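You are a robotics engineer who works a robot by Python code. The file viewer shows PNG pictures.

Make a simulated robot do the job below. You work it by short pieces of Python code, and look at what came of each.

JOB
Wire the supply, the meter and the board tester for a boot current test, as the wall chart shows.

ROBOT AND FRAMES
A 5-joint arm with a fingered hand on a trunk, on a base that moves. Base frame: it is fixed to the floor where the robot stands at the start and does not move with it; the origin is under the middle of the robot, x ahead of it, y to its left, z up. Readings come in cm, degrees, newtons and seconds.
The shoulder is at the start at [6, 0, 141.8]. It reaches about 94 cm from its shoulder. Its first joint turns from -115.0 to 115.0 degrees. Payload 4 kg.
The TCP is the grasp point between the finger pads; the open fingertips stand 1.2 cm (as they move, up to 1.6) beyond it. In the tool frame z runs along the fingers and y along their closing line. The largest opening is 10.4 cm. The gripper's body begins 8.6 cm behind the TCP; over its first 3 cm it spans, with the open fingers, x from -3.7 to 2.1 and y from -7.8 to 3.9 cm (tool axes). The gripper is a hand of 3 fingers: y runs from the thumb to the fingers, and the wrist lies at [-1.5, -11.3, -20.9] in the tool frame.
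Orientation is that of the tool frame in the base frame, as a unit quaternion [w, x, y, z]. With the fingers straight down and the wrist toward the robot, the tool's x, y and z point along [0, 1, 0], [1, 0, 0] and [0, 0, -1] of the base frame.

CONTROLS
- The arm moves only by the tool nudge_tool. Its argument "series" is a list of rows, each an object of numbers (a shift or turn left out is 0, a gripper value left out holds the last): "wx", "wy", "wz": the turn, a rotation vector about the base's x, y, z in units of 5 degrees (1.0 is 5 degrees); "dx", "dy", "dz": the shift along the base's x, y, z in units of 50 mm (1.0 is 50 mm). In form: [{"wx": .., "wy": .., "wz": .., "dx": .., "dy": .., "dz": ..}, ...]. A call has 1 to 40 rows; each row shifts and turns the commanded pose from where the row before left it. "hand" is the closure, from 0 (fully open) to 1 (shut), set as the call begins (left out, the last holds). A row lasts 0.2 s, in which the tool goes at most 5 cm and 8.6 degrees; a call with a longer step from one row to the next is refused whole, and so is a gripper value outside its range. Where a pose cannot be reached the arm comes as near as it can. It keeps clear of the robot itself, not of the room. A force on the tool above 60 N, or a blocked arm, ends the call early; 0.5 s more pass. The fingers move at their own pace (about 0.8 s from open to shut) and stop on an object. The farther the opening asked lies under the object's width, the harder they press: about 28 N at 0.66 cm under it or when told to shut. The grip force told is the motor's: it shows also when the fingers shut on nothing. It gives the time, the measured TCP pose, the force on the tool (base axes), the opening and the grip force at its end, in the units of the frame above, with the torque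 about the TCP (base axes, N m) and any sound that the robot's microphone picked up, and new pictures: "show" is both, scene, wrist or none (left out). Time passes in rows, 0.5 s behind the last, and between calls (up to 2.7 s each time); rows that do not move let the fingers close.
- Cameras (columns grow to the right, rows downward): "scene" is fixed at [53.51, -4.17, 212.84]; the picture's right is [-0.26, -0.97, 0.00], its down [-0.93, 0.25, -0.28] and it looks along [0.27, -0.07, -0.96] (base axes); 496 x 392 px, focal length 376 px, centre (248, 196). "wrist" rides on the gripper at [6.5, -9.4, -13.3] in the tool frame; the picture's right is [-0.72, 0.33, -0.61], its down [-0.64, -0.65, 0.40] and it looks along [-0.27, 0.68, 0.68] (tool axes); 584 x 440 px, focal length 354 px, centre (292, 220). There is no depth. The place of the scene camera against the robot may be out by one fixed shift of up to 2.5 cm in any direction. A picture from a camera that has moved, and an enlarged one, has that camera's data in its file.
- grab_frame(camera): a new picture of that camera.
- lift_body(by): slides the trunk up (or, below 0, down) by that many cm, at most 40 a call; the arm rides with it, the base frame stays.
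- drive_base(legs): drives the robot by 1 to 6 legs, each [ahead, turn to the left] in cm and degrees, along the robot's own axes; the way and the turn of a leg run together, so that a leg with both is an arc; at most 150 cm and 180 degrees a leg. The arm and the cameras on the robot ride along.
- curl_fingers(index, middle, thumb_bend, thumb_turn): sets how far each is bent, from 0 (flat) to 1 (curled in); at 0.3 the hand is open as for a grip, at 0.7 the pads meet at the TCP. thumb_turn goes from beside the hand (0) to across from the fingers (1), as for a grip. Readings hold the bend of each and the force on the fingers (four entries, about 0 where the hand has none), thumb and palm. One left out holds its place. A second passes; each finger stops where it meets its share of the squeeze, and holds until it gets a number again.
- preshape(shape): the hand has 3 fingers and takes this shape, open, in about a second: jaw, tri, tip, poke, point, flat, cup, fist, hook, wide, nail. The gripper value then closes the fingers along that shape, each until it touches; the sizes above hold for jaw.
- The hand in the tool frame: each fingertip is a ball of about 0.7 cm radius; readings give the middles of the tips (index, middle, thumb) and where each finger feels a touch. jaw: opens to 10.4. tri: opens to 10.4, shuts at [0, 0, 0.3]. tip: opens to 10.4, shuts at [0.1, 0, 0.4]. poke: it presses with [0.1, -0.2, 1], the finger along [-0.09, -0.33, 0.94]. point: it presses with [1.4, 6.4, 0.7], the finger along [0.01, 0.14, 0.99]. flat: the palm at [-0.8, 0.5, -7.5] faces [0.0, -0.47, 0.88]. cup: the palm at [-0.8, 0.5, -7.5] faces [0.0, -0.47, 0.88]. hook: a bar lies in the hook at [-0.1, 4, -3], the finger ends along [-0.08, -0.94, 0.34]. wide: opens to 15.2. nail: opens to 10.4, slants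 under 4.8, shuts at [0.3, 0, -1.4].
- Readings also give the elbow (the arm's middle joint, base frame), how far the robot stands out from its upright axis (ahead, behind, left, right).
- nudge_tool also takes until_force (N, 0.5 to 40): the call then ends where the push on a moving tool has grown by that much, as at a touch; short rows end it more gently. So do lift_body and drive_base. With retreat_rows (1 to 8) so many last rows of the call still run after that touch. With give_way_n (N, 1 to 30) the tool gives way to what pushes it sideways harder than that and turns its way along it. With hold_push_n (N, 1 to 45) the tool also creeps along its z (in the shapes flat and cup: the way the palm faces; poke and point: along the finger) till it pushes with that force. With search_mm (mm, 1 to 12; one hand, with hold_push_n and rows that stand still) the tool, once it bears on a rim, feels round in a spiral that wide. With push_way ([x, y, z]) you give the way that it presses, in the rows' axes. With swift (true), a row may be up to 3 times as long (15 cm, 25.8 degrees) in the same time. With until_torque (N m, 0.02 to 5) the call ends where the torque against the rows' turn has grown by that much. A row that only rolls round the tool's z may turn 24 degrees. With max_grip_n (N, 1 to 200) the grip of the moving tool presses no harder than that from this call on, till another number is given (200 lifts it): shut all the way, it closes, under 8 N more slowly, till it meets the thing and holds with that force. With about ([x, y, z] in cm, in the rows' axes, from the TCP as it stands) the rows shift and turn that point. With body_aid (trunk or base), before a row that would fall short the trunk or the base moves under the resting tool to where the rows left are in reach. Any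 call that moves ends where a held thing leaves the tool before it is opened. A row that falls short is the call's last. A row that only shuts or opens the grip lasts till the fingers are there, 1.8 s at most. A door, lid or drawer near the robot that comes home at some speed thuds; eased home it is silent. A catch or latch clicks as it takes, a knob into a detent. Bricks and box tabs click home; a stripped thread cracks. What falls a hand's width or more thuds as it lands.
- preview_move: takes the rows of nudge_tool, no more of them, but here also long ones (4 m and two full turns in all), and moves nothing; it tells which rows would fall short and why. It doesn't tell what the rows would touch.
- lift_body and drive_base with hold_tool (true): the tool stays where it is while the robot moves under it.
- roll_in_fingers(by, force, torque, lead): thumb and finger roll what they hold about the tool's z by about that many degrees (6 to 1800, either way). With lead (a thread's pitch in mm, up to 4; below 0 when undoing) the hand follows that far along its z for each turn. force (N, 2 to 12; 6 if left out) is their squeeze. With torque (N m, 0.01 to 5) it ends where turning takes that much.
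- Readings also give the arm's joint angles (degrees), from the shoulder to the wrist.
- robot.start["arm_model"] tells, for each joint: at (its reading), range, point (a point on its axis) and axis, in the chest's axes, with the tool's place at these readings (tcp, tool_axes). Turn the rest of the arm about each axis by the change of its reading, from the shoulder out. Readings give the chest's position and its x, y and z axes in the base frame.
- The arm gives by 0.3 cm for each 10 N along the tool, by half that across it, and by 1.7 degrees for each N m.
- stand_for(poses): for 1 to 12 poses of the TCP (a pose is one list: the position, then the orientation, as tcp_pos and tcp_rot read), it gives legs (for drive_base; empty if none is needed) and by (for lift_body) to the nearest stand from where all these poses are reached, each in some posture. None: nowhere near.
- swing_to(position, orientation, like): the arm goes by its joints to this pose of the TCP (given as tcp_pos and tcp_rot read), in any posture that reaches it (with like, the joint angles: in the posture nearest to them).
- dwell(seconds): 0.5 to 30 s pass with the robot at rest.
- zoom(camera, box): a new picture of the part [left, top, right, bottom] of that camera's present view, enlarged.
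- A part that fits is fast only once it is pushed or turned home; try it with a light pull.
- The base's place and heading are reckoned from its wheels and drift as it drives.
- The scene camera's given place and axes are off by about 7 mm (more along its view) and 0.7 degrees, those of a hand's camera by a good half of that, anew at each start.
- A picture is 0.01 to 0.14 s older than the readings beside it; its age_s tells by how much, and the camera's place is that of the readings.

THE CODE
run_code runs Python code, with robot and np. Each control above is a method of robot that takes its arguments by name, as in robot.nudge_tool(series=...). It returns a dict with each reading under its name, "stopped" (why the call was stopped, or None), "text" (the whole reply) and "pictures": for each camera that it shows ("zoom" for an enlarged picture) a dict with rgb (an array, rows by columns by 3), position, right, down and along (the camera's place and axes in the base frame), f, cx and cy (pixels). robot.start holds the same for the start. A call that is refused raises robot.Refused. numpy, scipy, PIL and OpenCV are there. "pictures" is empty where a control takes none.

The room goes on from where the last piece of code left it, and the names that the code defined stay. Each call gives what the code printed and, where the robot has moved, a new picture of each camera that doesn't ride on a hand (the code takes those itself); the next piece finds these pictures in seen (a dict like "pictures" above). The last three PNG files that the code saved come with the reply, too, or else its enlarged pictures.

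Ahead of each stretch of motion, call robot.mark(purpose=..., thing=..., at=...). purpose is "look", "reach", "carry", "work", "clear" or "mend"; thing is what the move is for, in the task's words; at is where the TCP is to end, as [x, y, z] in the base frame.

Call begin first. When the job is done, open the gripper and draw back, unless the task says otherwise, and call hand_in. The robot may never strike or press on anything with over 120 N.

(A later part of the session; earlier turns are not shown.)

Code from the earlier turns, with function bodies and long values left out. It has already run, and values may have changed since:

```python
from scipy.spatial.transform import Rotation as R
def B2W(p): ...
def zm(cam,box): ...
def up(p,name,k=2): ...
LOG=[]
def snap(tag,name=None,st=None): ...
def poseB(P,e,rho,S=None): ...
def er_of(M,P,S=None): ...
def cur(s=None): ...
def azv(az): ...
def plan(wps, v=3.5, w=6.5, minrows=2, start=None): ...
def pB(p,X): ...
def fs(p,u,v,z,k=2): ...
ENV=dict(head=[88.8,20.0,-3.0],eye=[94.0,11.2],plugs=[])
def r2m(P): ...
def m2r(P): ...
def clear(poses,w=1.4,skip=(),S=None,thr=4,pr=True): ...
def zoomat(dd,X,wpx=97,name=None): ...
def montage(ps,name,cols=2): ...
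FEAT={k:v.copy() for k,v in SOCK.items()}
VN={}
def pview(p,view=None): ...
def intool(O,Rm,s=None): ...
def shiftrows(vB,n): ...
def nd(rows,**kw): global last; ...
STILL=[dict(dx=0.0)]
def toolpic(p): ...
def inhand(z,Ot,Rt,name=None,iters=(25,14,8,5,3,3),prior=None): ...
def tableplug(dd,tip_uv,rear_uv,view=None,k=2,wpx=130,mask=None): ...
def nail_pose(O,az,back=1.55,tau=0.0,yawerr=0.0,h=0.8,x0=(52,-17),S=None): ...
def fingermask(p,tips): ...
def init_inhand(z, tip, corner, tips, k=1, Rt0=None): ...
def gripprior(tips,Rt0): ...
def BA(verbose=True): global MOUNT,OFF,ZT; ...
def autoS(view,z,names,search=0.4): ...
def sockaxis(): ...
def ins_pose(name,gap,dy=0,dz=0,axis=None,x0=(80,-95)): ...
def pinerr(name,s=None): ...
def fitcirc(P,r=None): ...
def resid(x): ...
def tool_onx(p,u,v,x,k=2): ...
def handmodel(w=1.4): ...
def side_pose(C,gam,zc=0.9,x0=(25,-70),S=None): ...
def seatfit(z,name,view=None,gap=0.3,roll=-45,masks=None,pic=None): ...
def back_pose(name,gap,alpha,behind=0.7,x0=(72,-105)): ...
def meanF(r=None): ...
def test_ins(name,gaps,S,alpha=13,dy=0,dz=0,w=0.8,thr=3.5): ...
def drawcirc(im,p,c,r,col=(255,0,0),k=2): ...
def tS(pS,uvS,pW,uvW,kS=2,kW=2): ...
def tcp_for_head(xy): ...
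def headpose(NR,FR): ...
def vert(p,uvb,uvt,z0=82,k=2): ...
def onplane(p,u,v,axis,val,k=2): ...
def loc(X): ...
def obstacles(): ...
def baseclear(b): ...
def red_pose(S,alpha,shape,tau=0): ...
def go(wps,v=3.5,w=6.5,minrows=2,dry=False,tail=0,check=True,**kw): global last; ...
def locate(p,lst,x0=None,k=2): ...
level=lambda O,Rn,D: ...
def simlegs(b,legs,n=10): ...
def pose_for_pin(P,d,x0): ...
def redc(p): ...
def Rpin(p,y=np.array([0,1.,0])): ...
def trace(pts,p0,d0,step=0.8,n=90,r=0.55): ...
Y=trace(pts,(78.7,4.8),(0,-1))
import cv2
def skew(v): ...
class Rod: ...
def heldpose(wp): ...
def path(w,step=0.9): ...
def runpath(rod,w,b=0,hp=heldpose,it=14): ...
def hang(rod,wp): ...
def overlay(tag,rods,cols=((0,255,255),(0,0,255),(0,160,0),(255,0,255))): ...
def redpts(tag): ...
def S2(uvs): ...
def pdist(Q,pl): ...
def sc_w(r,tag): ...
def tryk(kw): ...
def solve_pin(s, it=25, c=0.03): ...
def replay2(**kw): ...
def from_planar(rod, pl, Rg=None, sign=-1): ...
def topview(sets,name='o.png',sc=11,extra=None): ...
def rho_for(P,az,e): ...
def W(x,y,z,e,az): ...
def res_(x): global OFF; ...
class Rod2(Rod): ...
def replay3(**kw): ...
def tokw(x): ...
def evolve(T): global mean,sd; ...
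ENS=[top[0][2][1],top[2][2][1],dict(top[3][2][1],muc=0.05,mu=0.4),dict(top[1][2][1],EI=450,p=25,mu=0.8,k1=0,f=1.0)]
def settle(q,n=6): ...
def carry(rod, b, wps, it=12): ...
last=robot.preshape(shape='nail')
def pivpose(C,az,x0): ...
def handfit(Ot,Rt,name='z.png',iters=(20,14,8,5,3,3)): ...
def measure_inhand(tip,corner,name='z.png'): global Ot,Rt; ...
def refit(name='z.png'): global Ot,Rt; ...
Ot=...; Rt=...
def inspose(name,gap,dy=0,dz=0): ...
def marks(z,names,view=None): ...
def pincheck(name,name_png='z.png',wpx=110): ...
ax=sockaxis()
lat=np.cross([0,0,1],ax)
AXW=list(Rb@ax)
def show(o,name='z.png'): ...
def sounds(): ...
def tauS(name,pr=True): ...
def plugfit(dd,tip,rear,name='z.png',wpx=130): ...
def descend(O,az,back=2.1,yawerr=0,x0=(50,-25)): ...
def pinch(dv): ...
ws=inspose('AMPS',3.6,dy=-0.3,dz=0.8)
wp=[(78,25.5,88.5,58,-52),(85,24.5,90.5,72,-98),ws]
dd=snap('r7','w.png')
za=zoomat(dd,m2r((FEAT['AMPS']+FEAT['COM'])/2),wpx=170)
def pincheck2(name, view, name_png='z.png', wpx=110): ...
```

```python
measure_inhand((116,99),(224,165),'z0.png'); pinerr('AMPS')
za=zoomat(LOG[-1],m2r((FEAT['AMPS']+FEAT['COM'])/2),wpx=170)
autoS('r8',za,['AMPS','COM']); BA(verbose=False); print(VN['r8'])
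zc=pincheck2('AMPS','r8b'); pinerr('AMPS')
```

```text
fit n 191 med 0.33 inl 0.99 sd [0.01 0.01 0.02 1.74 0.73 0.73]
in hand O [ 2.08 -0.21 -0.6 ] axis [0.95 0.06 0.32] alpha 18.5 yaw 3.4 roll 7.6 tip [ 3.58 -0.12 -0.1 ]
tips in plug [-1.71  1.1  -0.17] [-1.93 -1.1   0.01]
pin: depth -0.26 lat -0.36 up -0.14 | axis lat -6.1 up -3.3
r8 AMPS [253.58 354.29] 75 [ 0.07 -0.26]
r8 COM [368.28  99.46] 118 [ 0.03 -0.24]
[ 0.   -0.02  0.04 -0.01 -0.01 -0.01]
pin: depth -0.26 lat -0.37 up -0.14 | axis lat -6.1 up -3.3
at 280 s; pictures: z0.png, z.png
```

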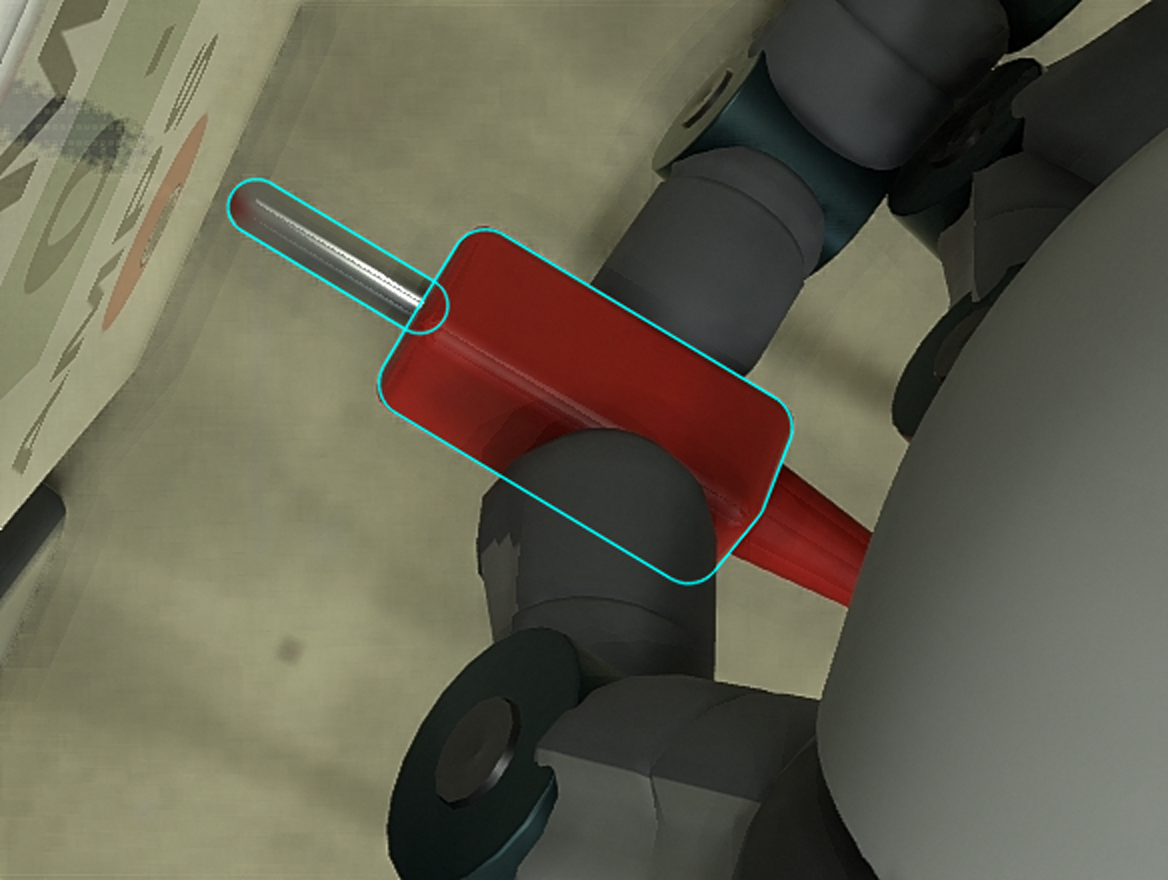

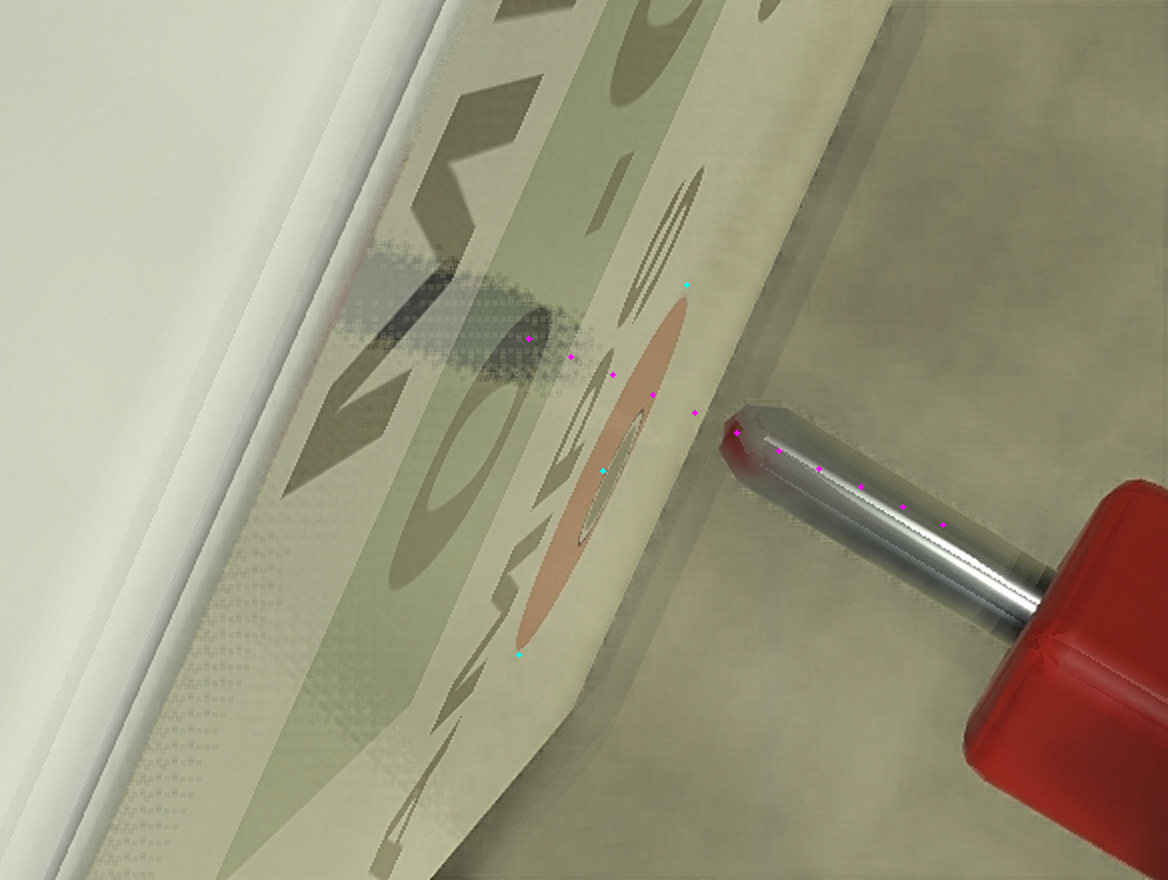

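```python
robot.mark(purpose='work',thing='red lead into meter AMPS',at=list(B2W(np.array(inspose('AMPS',-1.58)[:3]))))
nd(shiftrows(lat*0.39+np.array([0,0,0.13]),2)+STILL+shiftrows(ax*1.2,6),until_force=7)
refit(); pinerr('AMPS'); tauS('AMPS')
```

```text
t 282.1 stop stopped in row 9: the force on the tool changed by as much as was asked; the commanded pose now lies on the row's line, as far along as the tool got P [97.17 27.08 85.32] er [  74.5 -129.8] F [-2.41  0.36 -0.1 ] T [ 0.02 -0.03 -0.02] w 0.37 g 27.7 q [-3.0, 71.1, 0.0, 80.8, 0.0, 12.6, 129.9] Sz 129.02
    finger forces: [26.7, 0.0, 0.0, 0.0, 26.6, 0.0] | touch: [[0.03, 0.29, -0.82], -, [0.11, -0.74, -0.91]] | joints allow a turn about the tool's z of: [0.0, 0.0] | stopped in row 9: the force on the tool changed by as much as was asked; the commanded pose now lies on the row's line, as far along as the tool got
fit n 186 med 0.37 inl 0.97 sd [0.01 0.01 0.02 1.69 0.72 0.71]
in hand O [ 2.08 -0.25 -0.63] axis [0.95 0.04 0.3 ] alpha 17.8 yaw 2.2 roll 7.6 tip [ 3.58 -0.19 -0.15]
tips in plug [-1.72  1.11 -0.16] [-1.99 -1.04 -0.04]
pin: depth 0.60 lat -0.05 up 0.13 | axis lat -5.8 up -2.1
F [-2.4  0.4 -0.1] moment at socket [ 1.7 -1.1 -0.9] want dF(lat,up) [-0.3  0.3]
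at 282 s; pictures: scene, z.png
```

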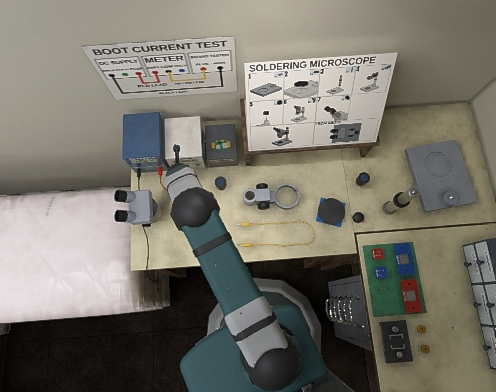

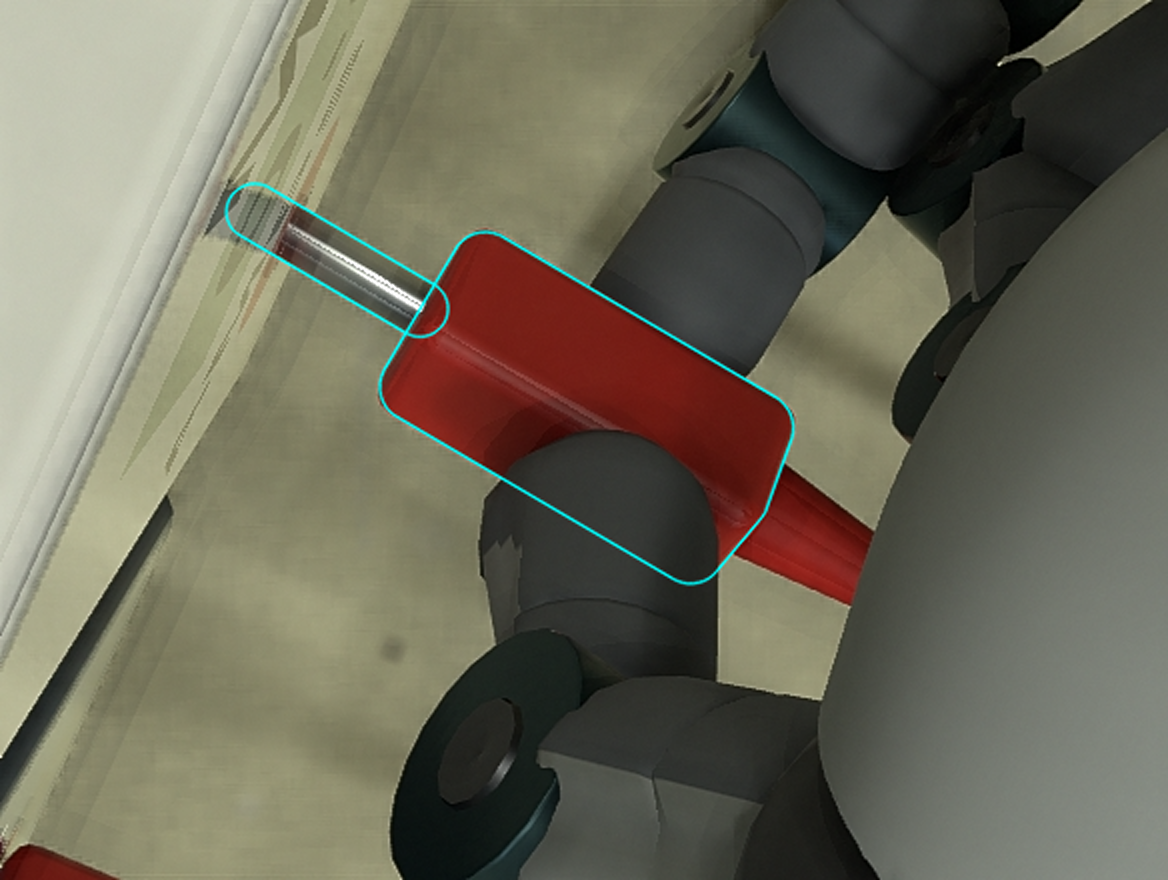

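```python
def presshome(name,N=20,tries=4,xmax=None,k=0.06):
    sh=np.zeros(3)
    for i in range(tries):
        nd(shiftrows(sh,2)+STILL*(6 if i==0 else 4),hold_push_n=N,push_way=AXW); F,t,dF=tauS(name)
        if 'snap' in last['text']: print('SNAP'); return True
        P,M=cur()
        if xmax is not None and P[0]>xmax: print('depth limit'); return False
        sh=np.clip(-k*dF[0],-0.35,0.35)*lat+np.array([0,0,np.clip(-k*dF[1],-0.3,0.3)])
    return False
ok=presshome('AMPS',N=20,tries=3,xmax=98.6)
zg=zm('wrist',[215,215,360,350]); up(zg,'z.png',2); print(last['fingertips'])
```

```text
t 284.1 stop None P [98.04 26.98 85.05] er [  74.9 -129.6] F [-15.73  -2.94   0.5 ] T [ 0.05 -0.11 -0.1 ] w 0.39 g 28.0 q [-2.5, 72.3, 0.0, 77.9, 0.0, 14.7, 129.5] Sz 129.04
    mean force: [-11.9, 0.3, -1.18] | finger forces: [29.4, 0.0, 0.0, 0.1, 27.5, 0.1] | touch: [[-0.07, 0.37, -0.84], -, [-0.1, -0.8, -0.96]] | joints allow a turn about the tool's z of: [0.0, 0.0]
F [-15.7  -2.9   0.5] moment at socket [2.3 7.3 9.8] want dF(lat,up) [ 4.3 -3.2]
t 285.6 stop None P [98.51 26.81 85.29] er [  75.1 -129.4] F [-16.57  -0.05  -3.6 ] T [ 0.04 -0.09 -0.13] w 0.31 g 28.0 q [-2.1, 72.6, 0.0, 76.8, 0.0, 15.7, 129.1] Sz 129.04
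    mean force: [-15.23, 2.4, -3.9] | finger forces: [28.0, 0.1, 0.0, 0.0, 24.9, 0.0] | touch: [[0.02, 0.4, -0.76], -, [-0.24, -0.8, -1.01]] | joints allow a turn about the tool's z of: [0.0, 0.0] | heard: snap
F [-16.6  -0.   -3.6] moment at socket [ 1.4 -1.7 -1.9] want dF(lat,up) [-1.   0.9]
SNAP
[[0.25, 0.95, -1.17], [-0.87, -0.19, -5.83], [0.0, -1.32, -1.5]]
at 286 s; pictures: scene, z.png
```

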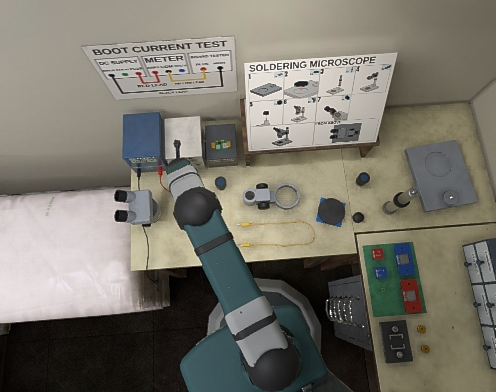

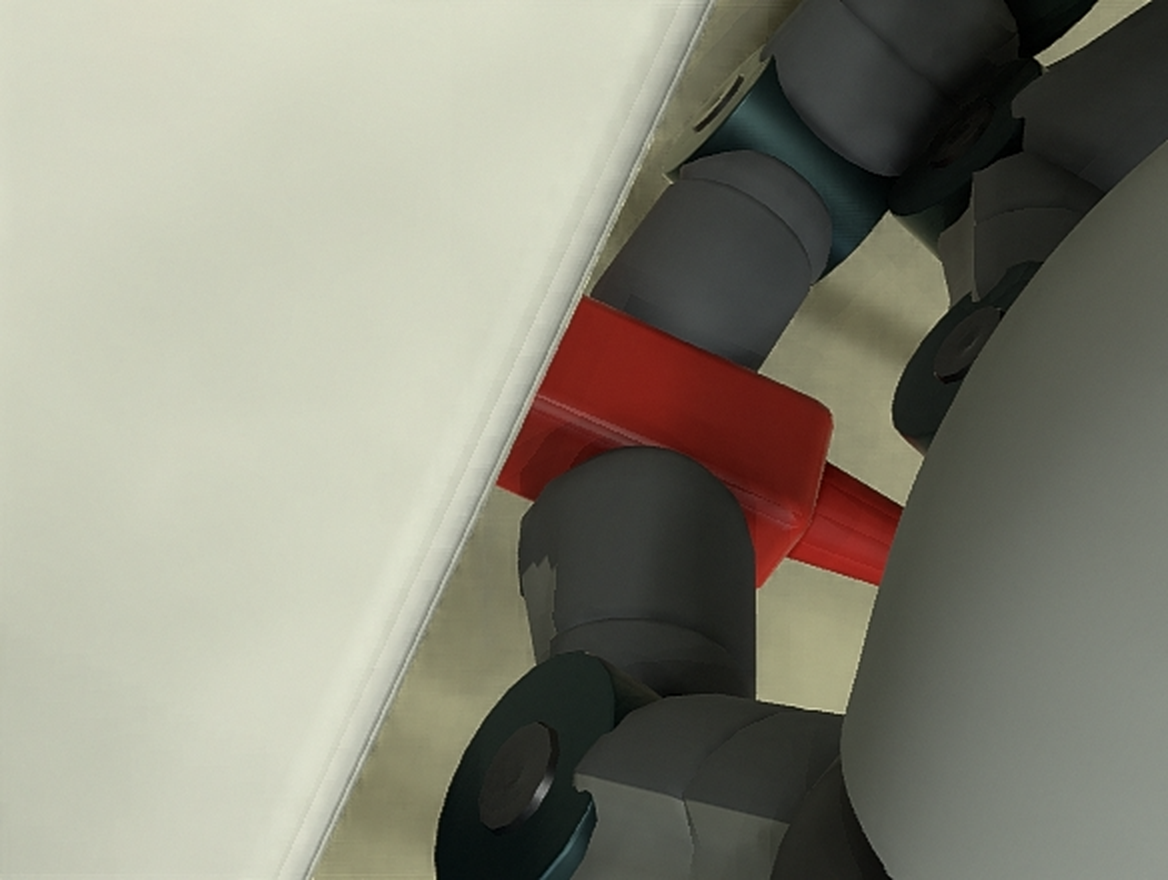

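```python
robot.mark(purpose='clear',thing='red lead',at=list(B2W(np.array([95.5,24,88.5]))))
nd(shiftrows(-ax*0.75+np.array([0,0,-0.1]),2))
nd(STILL*1,hand=0.77)
ENV['plugs']=[39.8,32.2,26.4]
Ys=np.array([m2r(np.r_[q,82.3])[:2] for q in Y[3:-3]])
plY=np.r_[[m2r(np.array([78.78,6.6,82.3]))[:2]],Ys,[m2r(np.array([71.6,6.75,82.3]))[:2]]]
CY=[(92.4,10.8,2.0,87.8),(83.5,35.5,3.6,96),(87,1.0,2.4,87.5),(84.6,-2.3,1.9,86),(86.6,-11.5,4.6,86)]
RY=[]
for kw in ENS:
    r=Rod2(**dict(kw,k1=0,k2=0,k3=0,f=1.0,L=58.7)); r.cyl=CY; from_planar(r,plY); settle(r,2); RY.append(r)
print(RY[0].plug(0),RY[0].plug(1))
sets=[]
def toS(name,x0,y0,zmid=90):
    y=m2r(FEAT[name])[1]
    return [(x0,y0,86,86),(x0+3,y0+(y-y0)*0.45,zmid-1,62,-10),((x0+94)/2+1,y0+(y-y0)*0.85,zmid,25,-25),(93.5,y,87,0,-38),(98.5,y,86.15,0,-38)]
for nm,b,x0 in (('COM',0,77.9),('COM',1,70.7),('TP',0,77.9),('TP',1,70.7)):
    out=[]
    for r in RY:
        q=r.copy()
        if nm=='TP': q.cyl=CY[1:]
        carry(q,b,toS(nm,x0,3.3)); out.append(q); print(nm,b,'other',q.plug(1-b))
    sets.append(out)
topview0=topview
def topview(sets,name='o.png',sc=9,extra=None):
    ims=[]
    for rods in sets:
        im=np.full((46*sc,68*sc,3),245,np.uint8); T=lambda P:np.c_[(44-P[:,1])*sc,(104-P[:,0])*sc]
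        cv2.line(im,(0,int((104-65.2)*sc)),(68*sc,int((104-65.2)*sc)),(0,0,0),1); cv2.line(im,(0,int(4*sc)),(68*sc,int(4*sc)),(0,0,0),1)
        for n in ('MINUS','PLUS','AMPS','COM','TP','TM'): cv2.circle(im,tuple(T(m2r(FEAT[n])[None])[0].astype(int)),4,(200,0,0),-1)
        for cx,cy,cr,ct in rods[0].cyl: cv2.circle(im,tuple(T(np.array([[cx,cy]]))[0].astype(int)),int(cr*sc),(120,120,120),1)
        for r,c in zip(rods,((220,0,0),(0,0,255),(0,160,0),(200,0,200),(0,160,160))):
            nd_=r.nodes(); uv=np.round(T(nd_)).astype(np.int32); cv2.polylines(im,[uv],False,c,1,cv2.LINE_AA)
            cv2.line(im,tuple(uv[0]),tuple(uv[1]),c,3); cv2.line(im,tuple(uv[-1]),tuple(uv[-2]),c,2)
            for q,z in zip(uv,nd_[:,2]):
                if z>83.5: cv2.circle(im,tuple(q),int(1+min(6,(z-82)/3)),c,1)
        if extra is not None: cv2.polylines(im,[np.round(T(extra)).astype(np.int32)],False,(0,0,0),1)
        ims.append(im)
    montage(ims,name,cols=2)
topview(sets,extra=plY)
```

```text
t 286.2 stop None P [98.5  26.8  85.29] er [  74.6 -129.3] F [-5.32 -2.01 -1.3 ] T [ 0.   -0.08 -0.07] w 0.31 g 27.9 q [-2.2, 72.3, 0.0, 77.5, 0.0, 14.8, 129.2] Sz 129.11
    finger forces: [27.6, 0.1, 0.1, 0.1, 25.9, 0.0] | touch: [[0.0, 0.36, -0.69], -, [-0.19, -0.79, -0.99]] | joints allow a turn about the tool's z of: [0.0, 0.0]
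t 287.5 stop None P [98.52 27.01 85.37] er [  74.5 -129.6] F [-0.45 -0.29  0.  ] T [ 0.03 -0.   -0.02] w 2.53 g 0.1 q [-2.2, 72.3, 0.0, 77.3, 0.0, 15.0, 129.2] Sz 129.11
    mean force: [-1.37, -0.13, -0.35] | finger forces: [0.0, 0.0, 0.0, 0.0, 0.1, 0.1] | joints allow a turn about the tool's z of: [0.0, 0.0]
(array([78. ,  3.3, 82.6]), 87, 1) (array([70.6,  3.4, 82.6]), 87, 1)
COM 0 other (array([70.2,  3.6, 82.6]), 90, 1)
COM 0 other (array([70.1,  3.7, 82.6]), 91, 1)
COM 0 other (array([68.6,  4.4, 82.6]), 100, 1)
COM 0 other (array([70.3,  3.7, 82.6]), 89, 1)
COM 1 other (array([79.5,  1.7, 82.6]), -45, 1)
COM 1 other (array([79.7,  1.7, 82.6]), -41, 1)
COM 1 other (array([79.3,  5.1, 82.6]), -64, -1)
COM 1 other (array([79.8,  2. , 82.6]), -23, 1)
TP 0 other (array([70.5,  3.5, 82.6]), 80, 1)
TP 0 other (array([70.5,  3.5, 82.6]), 77, 1)
TP 0 other (array([70.2,  3.8, 82.6]), 81, 1)
TP 0 other (array([70.7,  3.5, 82.6]), 75, 1)
TP 1 other (array([79.8,  2.2, 82.6]), -14, 1)
TP 1 other (array([78.4,  3.4, 82.6]), 84, 1)
TP 1 other (array([79.3,  4.4, 82.6]), -58, -1)
TP 1 other (array([77.9,  3.3, 82.6]), 112, 2)
at 288 s; pictures: scene, o.png
```

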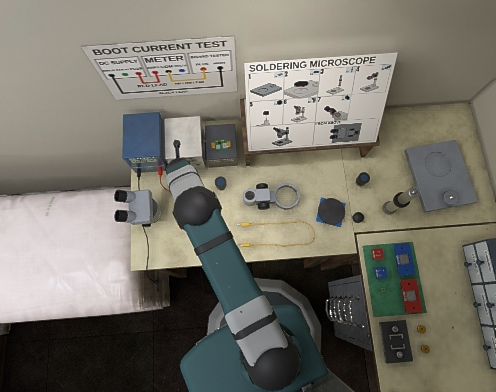

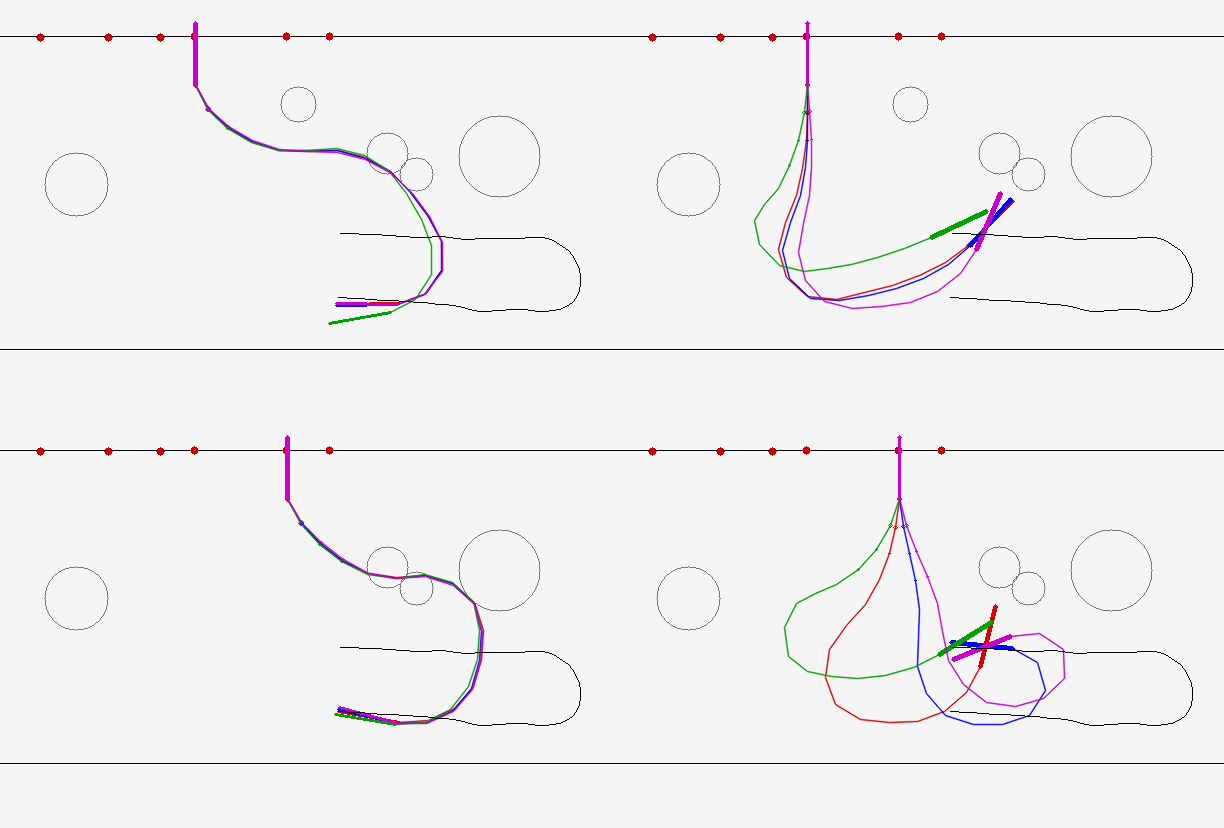

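```python
def fakehand(al):
    Rt_=Rpin(np.array([np.cos(np.radians(al)),-0.03,np.sin(np.radians(al))])); return np.array([0.25,-0.25,-1.35])+1.9*Rt_[:,0],Rt_
def insposes(name,al,gaps,S=None,dz=0):
    global Ot,Rt
    sv=(Ot,Rt); Ot,Rt=fakehand(al); out=[]
    for g in gaps:
        w_=inspose(name,g,dz=dz); Pq=np.array(w_[:3]); out.append((Pq,poseB(Pq,*w_[3:])))
    Ot,Rt=sv; return out
hm=handmodel(1.0); print(type(hm),len(hm),[getattr(q,'shape',type(q)) for q in hm])
def sph(poses,w):
    hm=handmodel(w); C,Rr=hm[0],hm[1]
    return np.concatenate([r2m(P+C@M.T) for P,M in poses]),np.tile(Rr,len(poses))
def eyeclear(C,Rr,c):
    d=np.stack([np.linalg.norm(C[:,:2]-c,axis=1)-2.0,C[:,2]-87.8]); return (np.linalg.norm(np.maximum(d,0),axis=0)+np.minimum(d.max(0),0)-Rr).min()
S_={n:sph(sum([insposes(n,al,(1.5,0.5,-0.7,-1.9)) for al in (15,22)],[]),1.0) for n in ('COM','TP','TM')}
for dx in (1,0,-1,-2,-3,-4):
    row=[]
    for dy in (4,3,2,1,0,-1,-2,-3,-4):
        if np.hypot(dx,dy)>4.5: row.append('              '); continue
        c=np.array([93.05+dx,11.15+dy]); row.append('%4.1f %4.1f %4.1f'%tuple(eyeclear(*S_[n],c) for n in ('COM','TP','TM')))
    print(dx,' | '.join(row))
```

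```text
<class 'tuple'> 2 [(101, 4), (101,)]
Traceback (most recent call last):
  File "code154", line 15, in <module>
    S_={n:sph(sum([insposes(n,al,(1.5,0.5,-0.7,-1.9)) for al in (15,22)],[]),1.0) for n in ('COM','TP','TM')}
          ~~~^^^^^^^^^^^^^^^^^^^^^^^^^^^^^^^^^^^^^^^^^^^^^^^^^^^^^^^^^^^^^^^^^^^^
  File "code154", line 12, in sph
    return np.concatenate([r2m(P+C@M.T) for P,M in poses]),np.tile(Rr,len(poses))
                                 ~^~~~
ValueError: matmul: Input operand 1 has a mismatch in its core dimension 0, with gufunc signature (n?,k),(k,m?)->(n?,m?) (size 3 is different from 4)
at 288 s; pictures: none, as the robot has not moved
```

```python
def sph(poses,w):
    H=handmodel(w)[0]; C,Rr=H[:,:3],H[:,3]
    return np.concatenate([np.array([r2m(q) for q in P+C@M.T]) for P,M in poses]),np.tile(Rr,len(poses))
S_={n:sph(sum([insposes(n,al,(1.5,0.5,-0.7,-1.9)) for al in (15,22)],[]),1.0) for n in ('COM','TP','TM')}
for dx in (1,0,-1,-2,-3,-4):
    row=[]
    for dy in (4,3,2,1,0,-1,-2,-3,-4):
        if np.hypot(dx,dy)>4.5: row.append('              '); continue
        c=np.array([93.05+dx,11.15+dy]); row.append('%4.1f %4.1f %4.1f'%tuple(eyeclear(*S_[n],c) for n in ('COM','TP','TM')))
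    print('%2d'%dx,' | '.join(row))
for n in ('COM','TP','TM'):
    for al in (15,22):
        print(n,al,end=' '); clear(insposes(n,al,(1.5,0.5,-0.7,-1.9)),w=1.0,thr=3)
zs=zm('scene',[130,150,290,276]); up(zs,'zs.png',2)
```

```text
1 -1.3 -0.8  2.9 | -0.7 -1.2  2.0 | -0.0 -1.3  1.2 |  0.7 -1.5  0.5 |  1.4 -2.0 -0.3 |  2.2 -2.5 -0.9 |  3.0 -2.8 -1.3 |  3.9 -2.4 -1.3 |  4.8 -2.2 -1.6
 0 -1.1 -0.1  3.2 | -0.6 -0.4  2.4 | -0.0 -0.9  1.6 |  0.7 -1.5  0.9 |  1.4 -2.0  0.3 |  2.1 -2.5 -0.2 |  3.0 -2.8 -0.5 |  3.9 -2.4 -1.1 |  4.8 -1.9 -1.6
-1 -1.1  0.7  3.6 | -0.7  0.4  2.8 |  0.0 -0.4  2.1 |  0.8 -1.1  1.5 |  1.4 -1.4  1.0 |  2.1 -1.7  0.6 |  3.0 -2.2  0.2 |  3.8 -2.3 -0.6 |  4.8 -1.9 -1.2
-2 -1.1  1.6  4.2 | -0.7  1.0  3.4 |  0.1  0.3  2.8 |  0.7 -0.2  2.2 |  1.5 -0.5  1.8 |  2.2 -0.8  1.6 |  3.1 -1.4  0.8 |  3.9 -1.8  0.2 |  4.9 -1.5 -0.3
-3                | -0.6  1.7  4.1 |  0.2  1.1  3.5 |  0.7  0.7  3.0 |  1.5  0.4  2.7 |  2.4  0.0  2.2 |  3.3 -0.6  1.6 |  4.2 -1.1  1.0 |               
-4                |                |  0.3  2.0  4.3 |  0.9  1.6  3.9 |  1.6  1.2  3.6 |  2.5  0.4  3.0 |  3.4 -0.2  2.4 |                |               
COM 15 clear {'table': (2.0, 'index', 3), 'meter': (0.8, 'thumb', 3), 'tester': (1.4, 'index', 3), 'eye': (2.0, 'body', 0), 'plug26.4': (1.1, 'thumb', 1)} n 4
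COM 22 clear {'table': (1.8, 'index', 0), 'meter': (0.8, 'thumb', 3), 'tester': (2.1, 'index', 3), 'eye': (1.5, 'body', 0), 'plug26.4': (1.2, 'thumb', 2)} n 4
TP 15 clear {'table': (2.1, 'index', 3), 'meter': (1.7, 'thumb', 3), 'tester': (0.8, 'thumb', 3), 'holder': (2.9, 'body', 0), 'eye': (-1.7, 'middle', 0)} n 4
TP 22 clear {'table': (1.9, 'index', 0), 'meter': (1.9, 'thumb', 3), 'tester': (0.8, 'thumb', 3), 'holder': (2.2, 'body', 0), 'eye': (-2.0, 'middle', 0)} n 4
TM 15 clear {'table': (2.1, 'index', 0), 'tester': (0.7, 'thumb', 3), 'shelf': (0.8, 'body', 3), 'legL': (0.8, 'index', 3), 'poster': (2.4, 'body', 3), 'holder': (1.1, 'body', 0), 'eye': (0.4, 'thumb', 0)} n 4
TM 22 clear {'table': (2.0, 'index', 0), 'tester': (0.8, 'thumb', 3), 'shelf': (1.9, 'body', 3), 'legL': (1.4, 'index', 3), 'holder': (0.2, 'body', 0), 'eye': (0.4, 'thumb', 0)} n 4
at 288 s; pictures: zs.png
```

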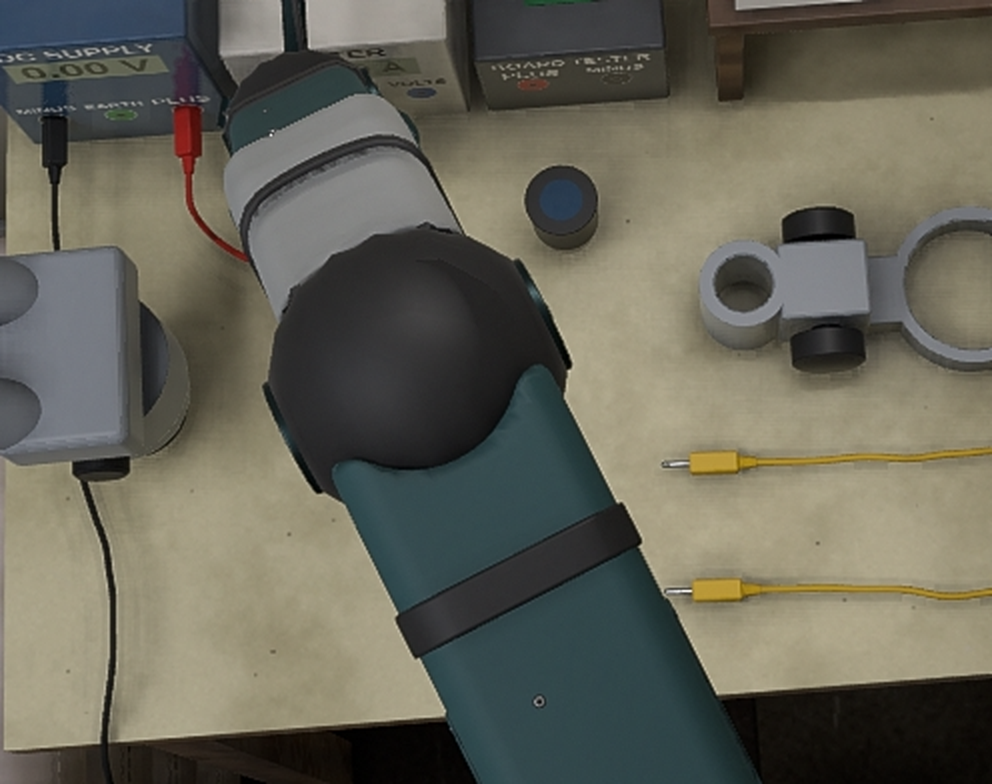

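```python
A=m2r(fs(zs,663,465,82.6)); B=m2r(fs(zs,757,462,82.6)); azY=np.degrees(np.arctan2(*(A-B)[[1,0]])); OY=A-azv(azY)*1.58; print(A,azY)
Pg,er,Mg=nail_pose(OY,azY,back=2.1,yawerr=-10)
P,M=cur(); e0,r0=er_of(M,P)
wp=[(*(P-M[:,2]*3.0-ax*0.5),e0,r0+2),(90,20,93,68,-105),(81,9,91.5,55,-50),(*(Pg+[-0.8,0,4.2]),*er)]
clear(plan(wp,v=2.4,w=7)[0],w=2.4); clear([(Pg,Mg)],w=2.4)
go(wp,v=2.4,w=7,dry=True)
```

```text
[77.97  6.17 82.6 ] 87.66671563085082
grasp [77.97  2.54 81.41] er [ 51.92 -15.88] alpha 9.7
clear {'table': (2.6, 'index', 0), 'supply': (1.9, 'thumb', 0), 'meter': (1.1, 'thumb', 0), 'holder': (3.7, 'index', 17), 'plug32.2': (3.6, 'thumb', 0), 'plug26.4': (0.3, 'index', 0)} n 19
clear {'table': (0.1, 'thumb', 0), 'holder': (2.0, 'middle', 0)} n 1
19 every row is in reach
at 288 s; pictures: scene
```

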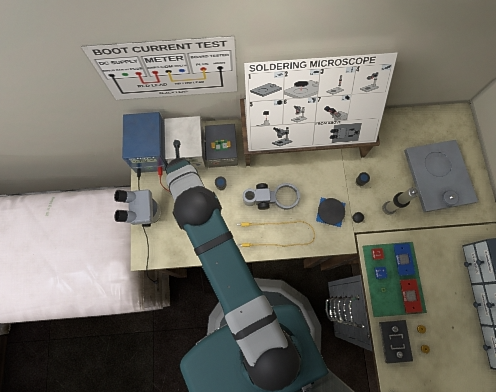

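```python
Pg,er,Mg=nail_pose(OY,azY,back=2.1,yawerr=-6)
wp[-1]=(*(Pg+[-0.8,0,4.2]),*er)
robot.mark(purpose='reach',thing='yellow lead',at=list(B2W(Pg)))
go(wp,v=2.4,w=7,hand=0.78,tail=1)
dd=snap('y1','w.png')
zs=zm('scene',[130,150,290,276]); up(zs,'zs.png',2)
```

```text
grasp [77.95  2.47 81.41] er [ 52.47 -11.18] alpha 6.8
t 292.1 stop None P [77.32  2.39 85.71] er [ 52.6 -10.9] F [ 0.34 -0.75  0.5 ] T [-0.02 -0.   -0.02] w 2.28 g 0.0 q [20.5, 62.6, 0.0, 134.2, 0.0, -54.3, 11.0] Sz 129.11
   err [ 0.17 -0.08  0.1 ] [-0.21  0.13  0.1 ]
    finger forces: [0.0, 0.0, 0.0, 0.1, 0.0, 0.1] | joints allow a turn about the tool's z of: [0.0, 0.0]
at 292 s; pictures: scene, w.png, zs.png
```

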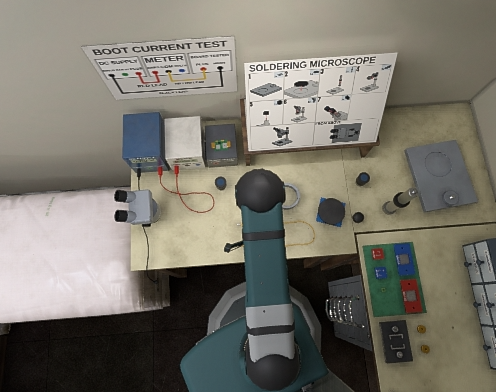

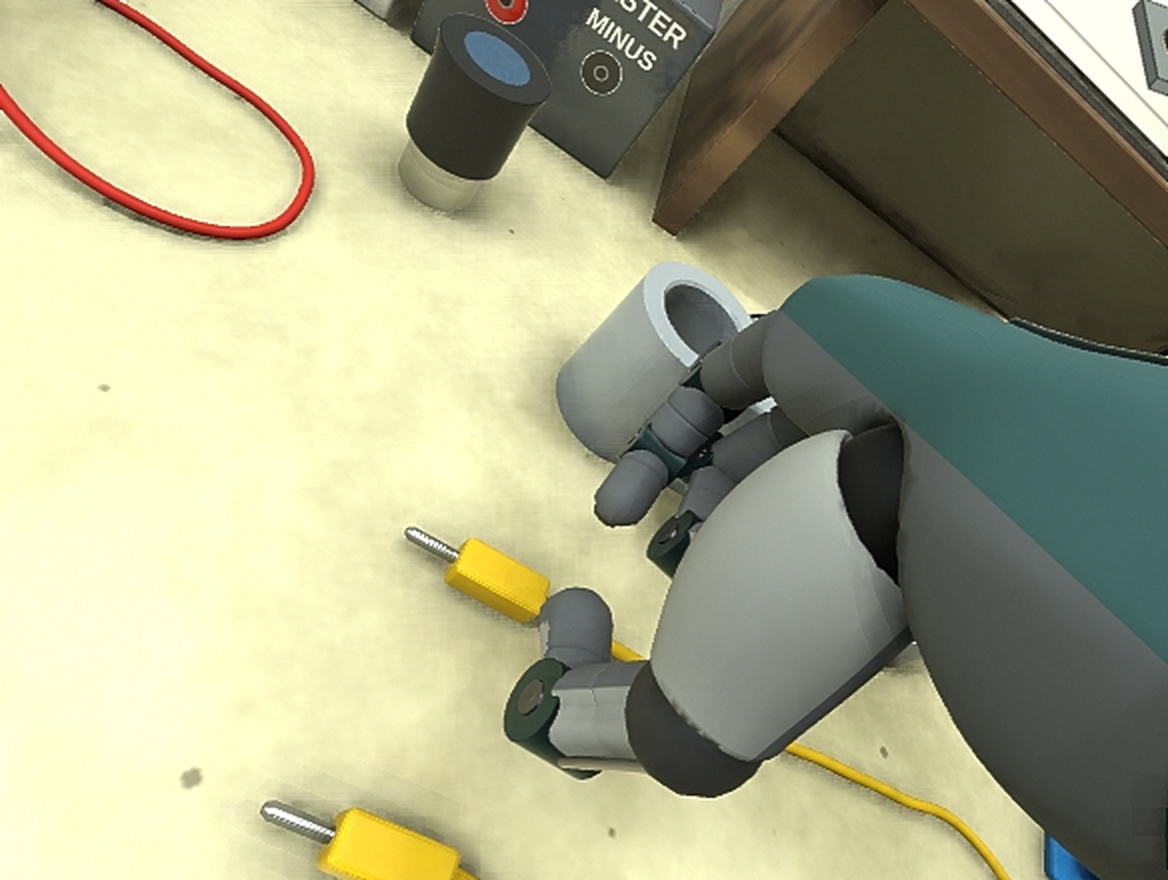

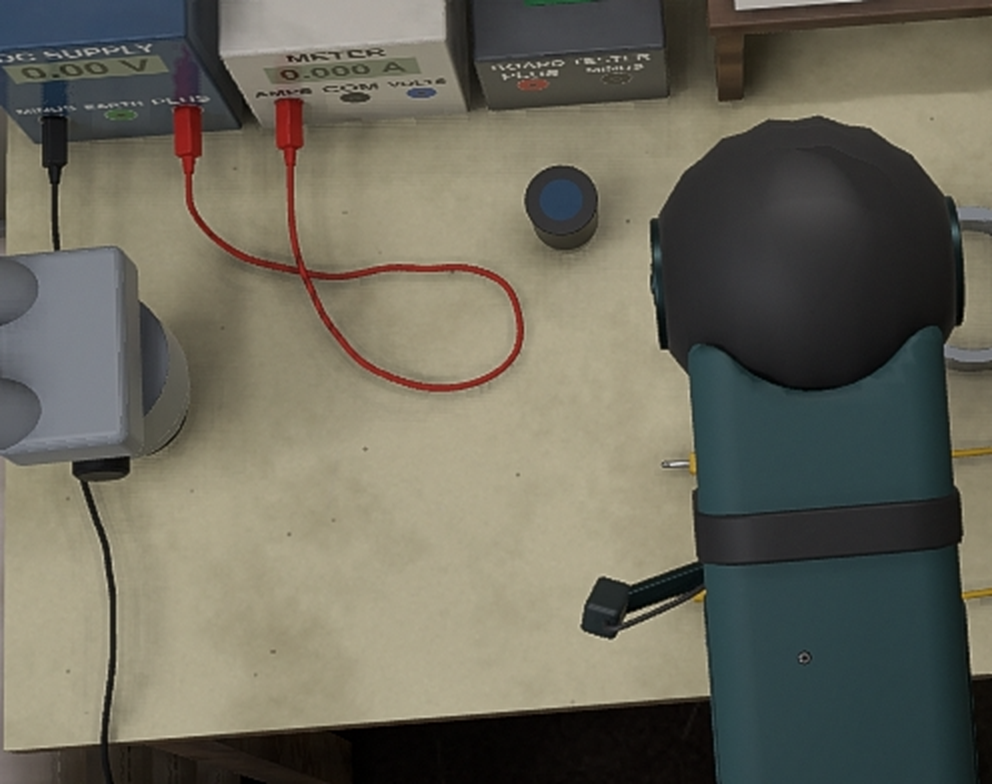

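```python
za=zoomat(dd,m2r(FEAT['TM']),wpx=130); autoS('y1',za,['TM']); BA(verbose=False)
fo=plugfit(dd,(407,532),(640,657))
azY=R.from_matrix(fo[1]).as_euler('ZYX',degrees=True)[0]
assert abs(azY-87)<5
dv=descend(fo[0],azY,back=2.1,yawerr=-6,x0=(52,-11))
assert np.linalg.norm(dv[:2])<0.6
pinch(dv)
zg=zm('wrist',[215,215,360,350]); up(zg,'z1.png',2)
```

```text
y1 TM [294.89 164.7 ] 955 [ 0.11 -0.1 ]
fit n 261 med 0.23 inl 1.0 sd [0.   0.   0.   0.03 0.03 0.05]
fit n 262 med 0.12 inl 0.98 sd [0.02 0.01 0.04 0.65 0.58 0.35]
flat [77.95  4.83 82.58] [87.5  0.   0. ] free [77.95  4.83 82.58] [87.2  0.6  2. ]
grasp [77.99  2.72 81.41] er [ 52.41 -11.77] alpha 7.1
t 293.9 stop None P [77.95  2.66 81.92] er [ 52.4 -12. ] F [-0.13  0.69 -0.7 ] T [-0.01  0.01 -0.05] w 2.28 g 0.0 q [20.1, 69.6, 0.0, 128.3, 0.0, -55.4, 12.0] Sz 129.11
   err [-0.04 -0.05 -0.04] [ 0.17 -0.01 -0.26]
    finger forces: [0.0, 0.0, 0.0, 0.0, 0.1, 0.1] | joints allow a turn about the tool's z of: [0.0, 0.0]
fit n 201 med 0.3 inl 0.94 sd [0.   0.   0.   0.03 0.03 0.08]
plug now [77.89  4.66 82.58] 87.8 correction [-0.01 -0.11 -0.2 ]
t 295.5 stop None P [77.89  2.62 81.26] er [ 52.5 -12.1] F [-0.16 -0.23  3.3 ] T [ 0.01 -0.02  0.01] w 2.29 g 0.0 q [20.3, 70.7, 0.0, 127.4, 0.0, -55.6, 11.9] Sz 129.11
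    mean force: [0.14, -0.06, 0.68] | finger forces: [1.1, 0.0, 0.0, 0.1, 1.4, 0.1] | touch: [[0.14, 1.81, -0.67], -, [-0.2, -2.0, -0.68]] | joints allow a turn about the tool's z of: [0.0, 0.0]
t 297.2 stop None P [77.93  2.62 81.23] er [ 52.3 -12.1] F [-0.09 -0.63  4.9 ] T [-0.02 -0.02  0.01] w 0.82 g 5.2 q [20.3, 70.8, 0.0, 127.3, 0.0, -55.7, 11.9] Sz 129.11
    mean force: [0.07, 0.01, 2.66] | finger forces: [7.7, 0.1, 0.0, 0.0, 5.5, 0.0] | touch: [[0.06, 0.65, -1.02], -, [0.15, -0.74, -1.43]] | joints allow a turn about the tool's z of: [0.0, 0.0]
at 297 s; pictures: scene, z.png, z0.png, z1.png
```

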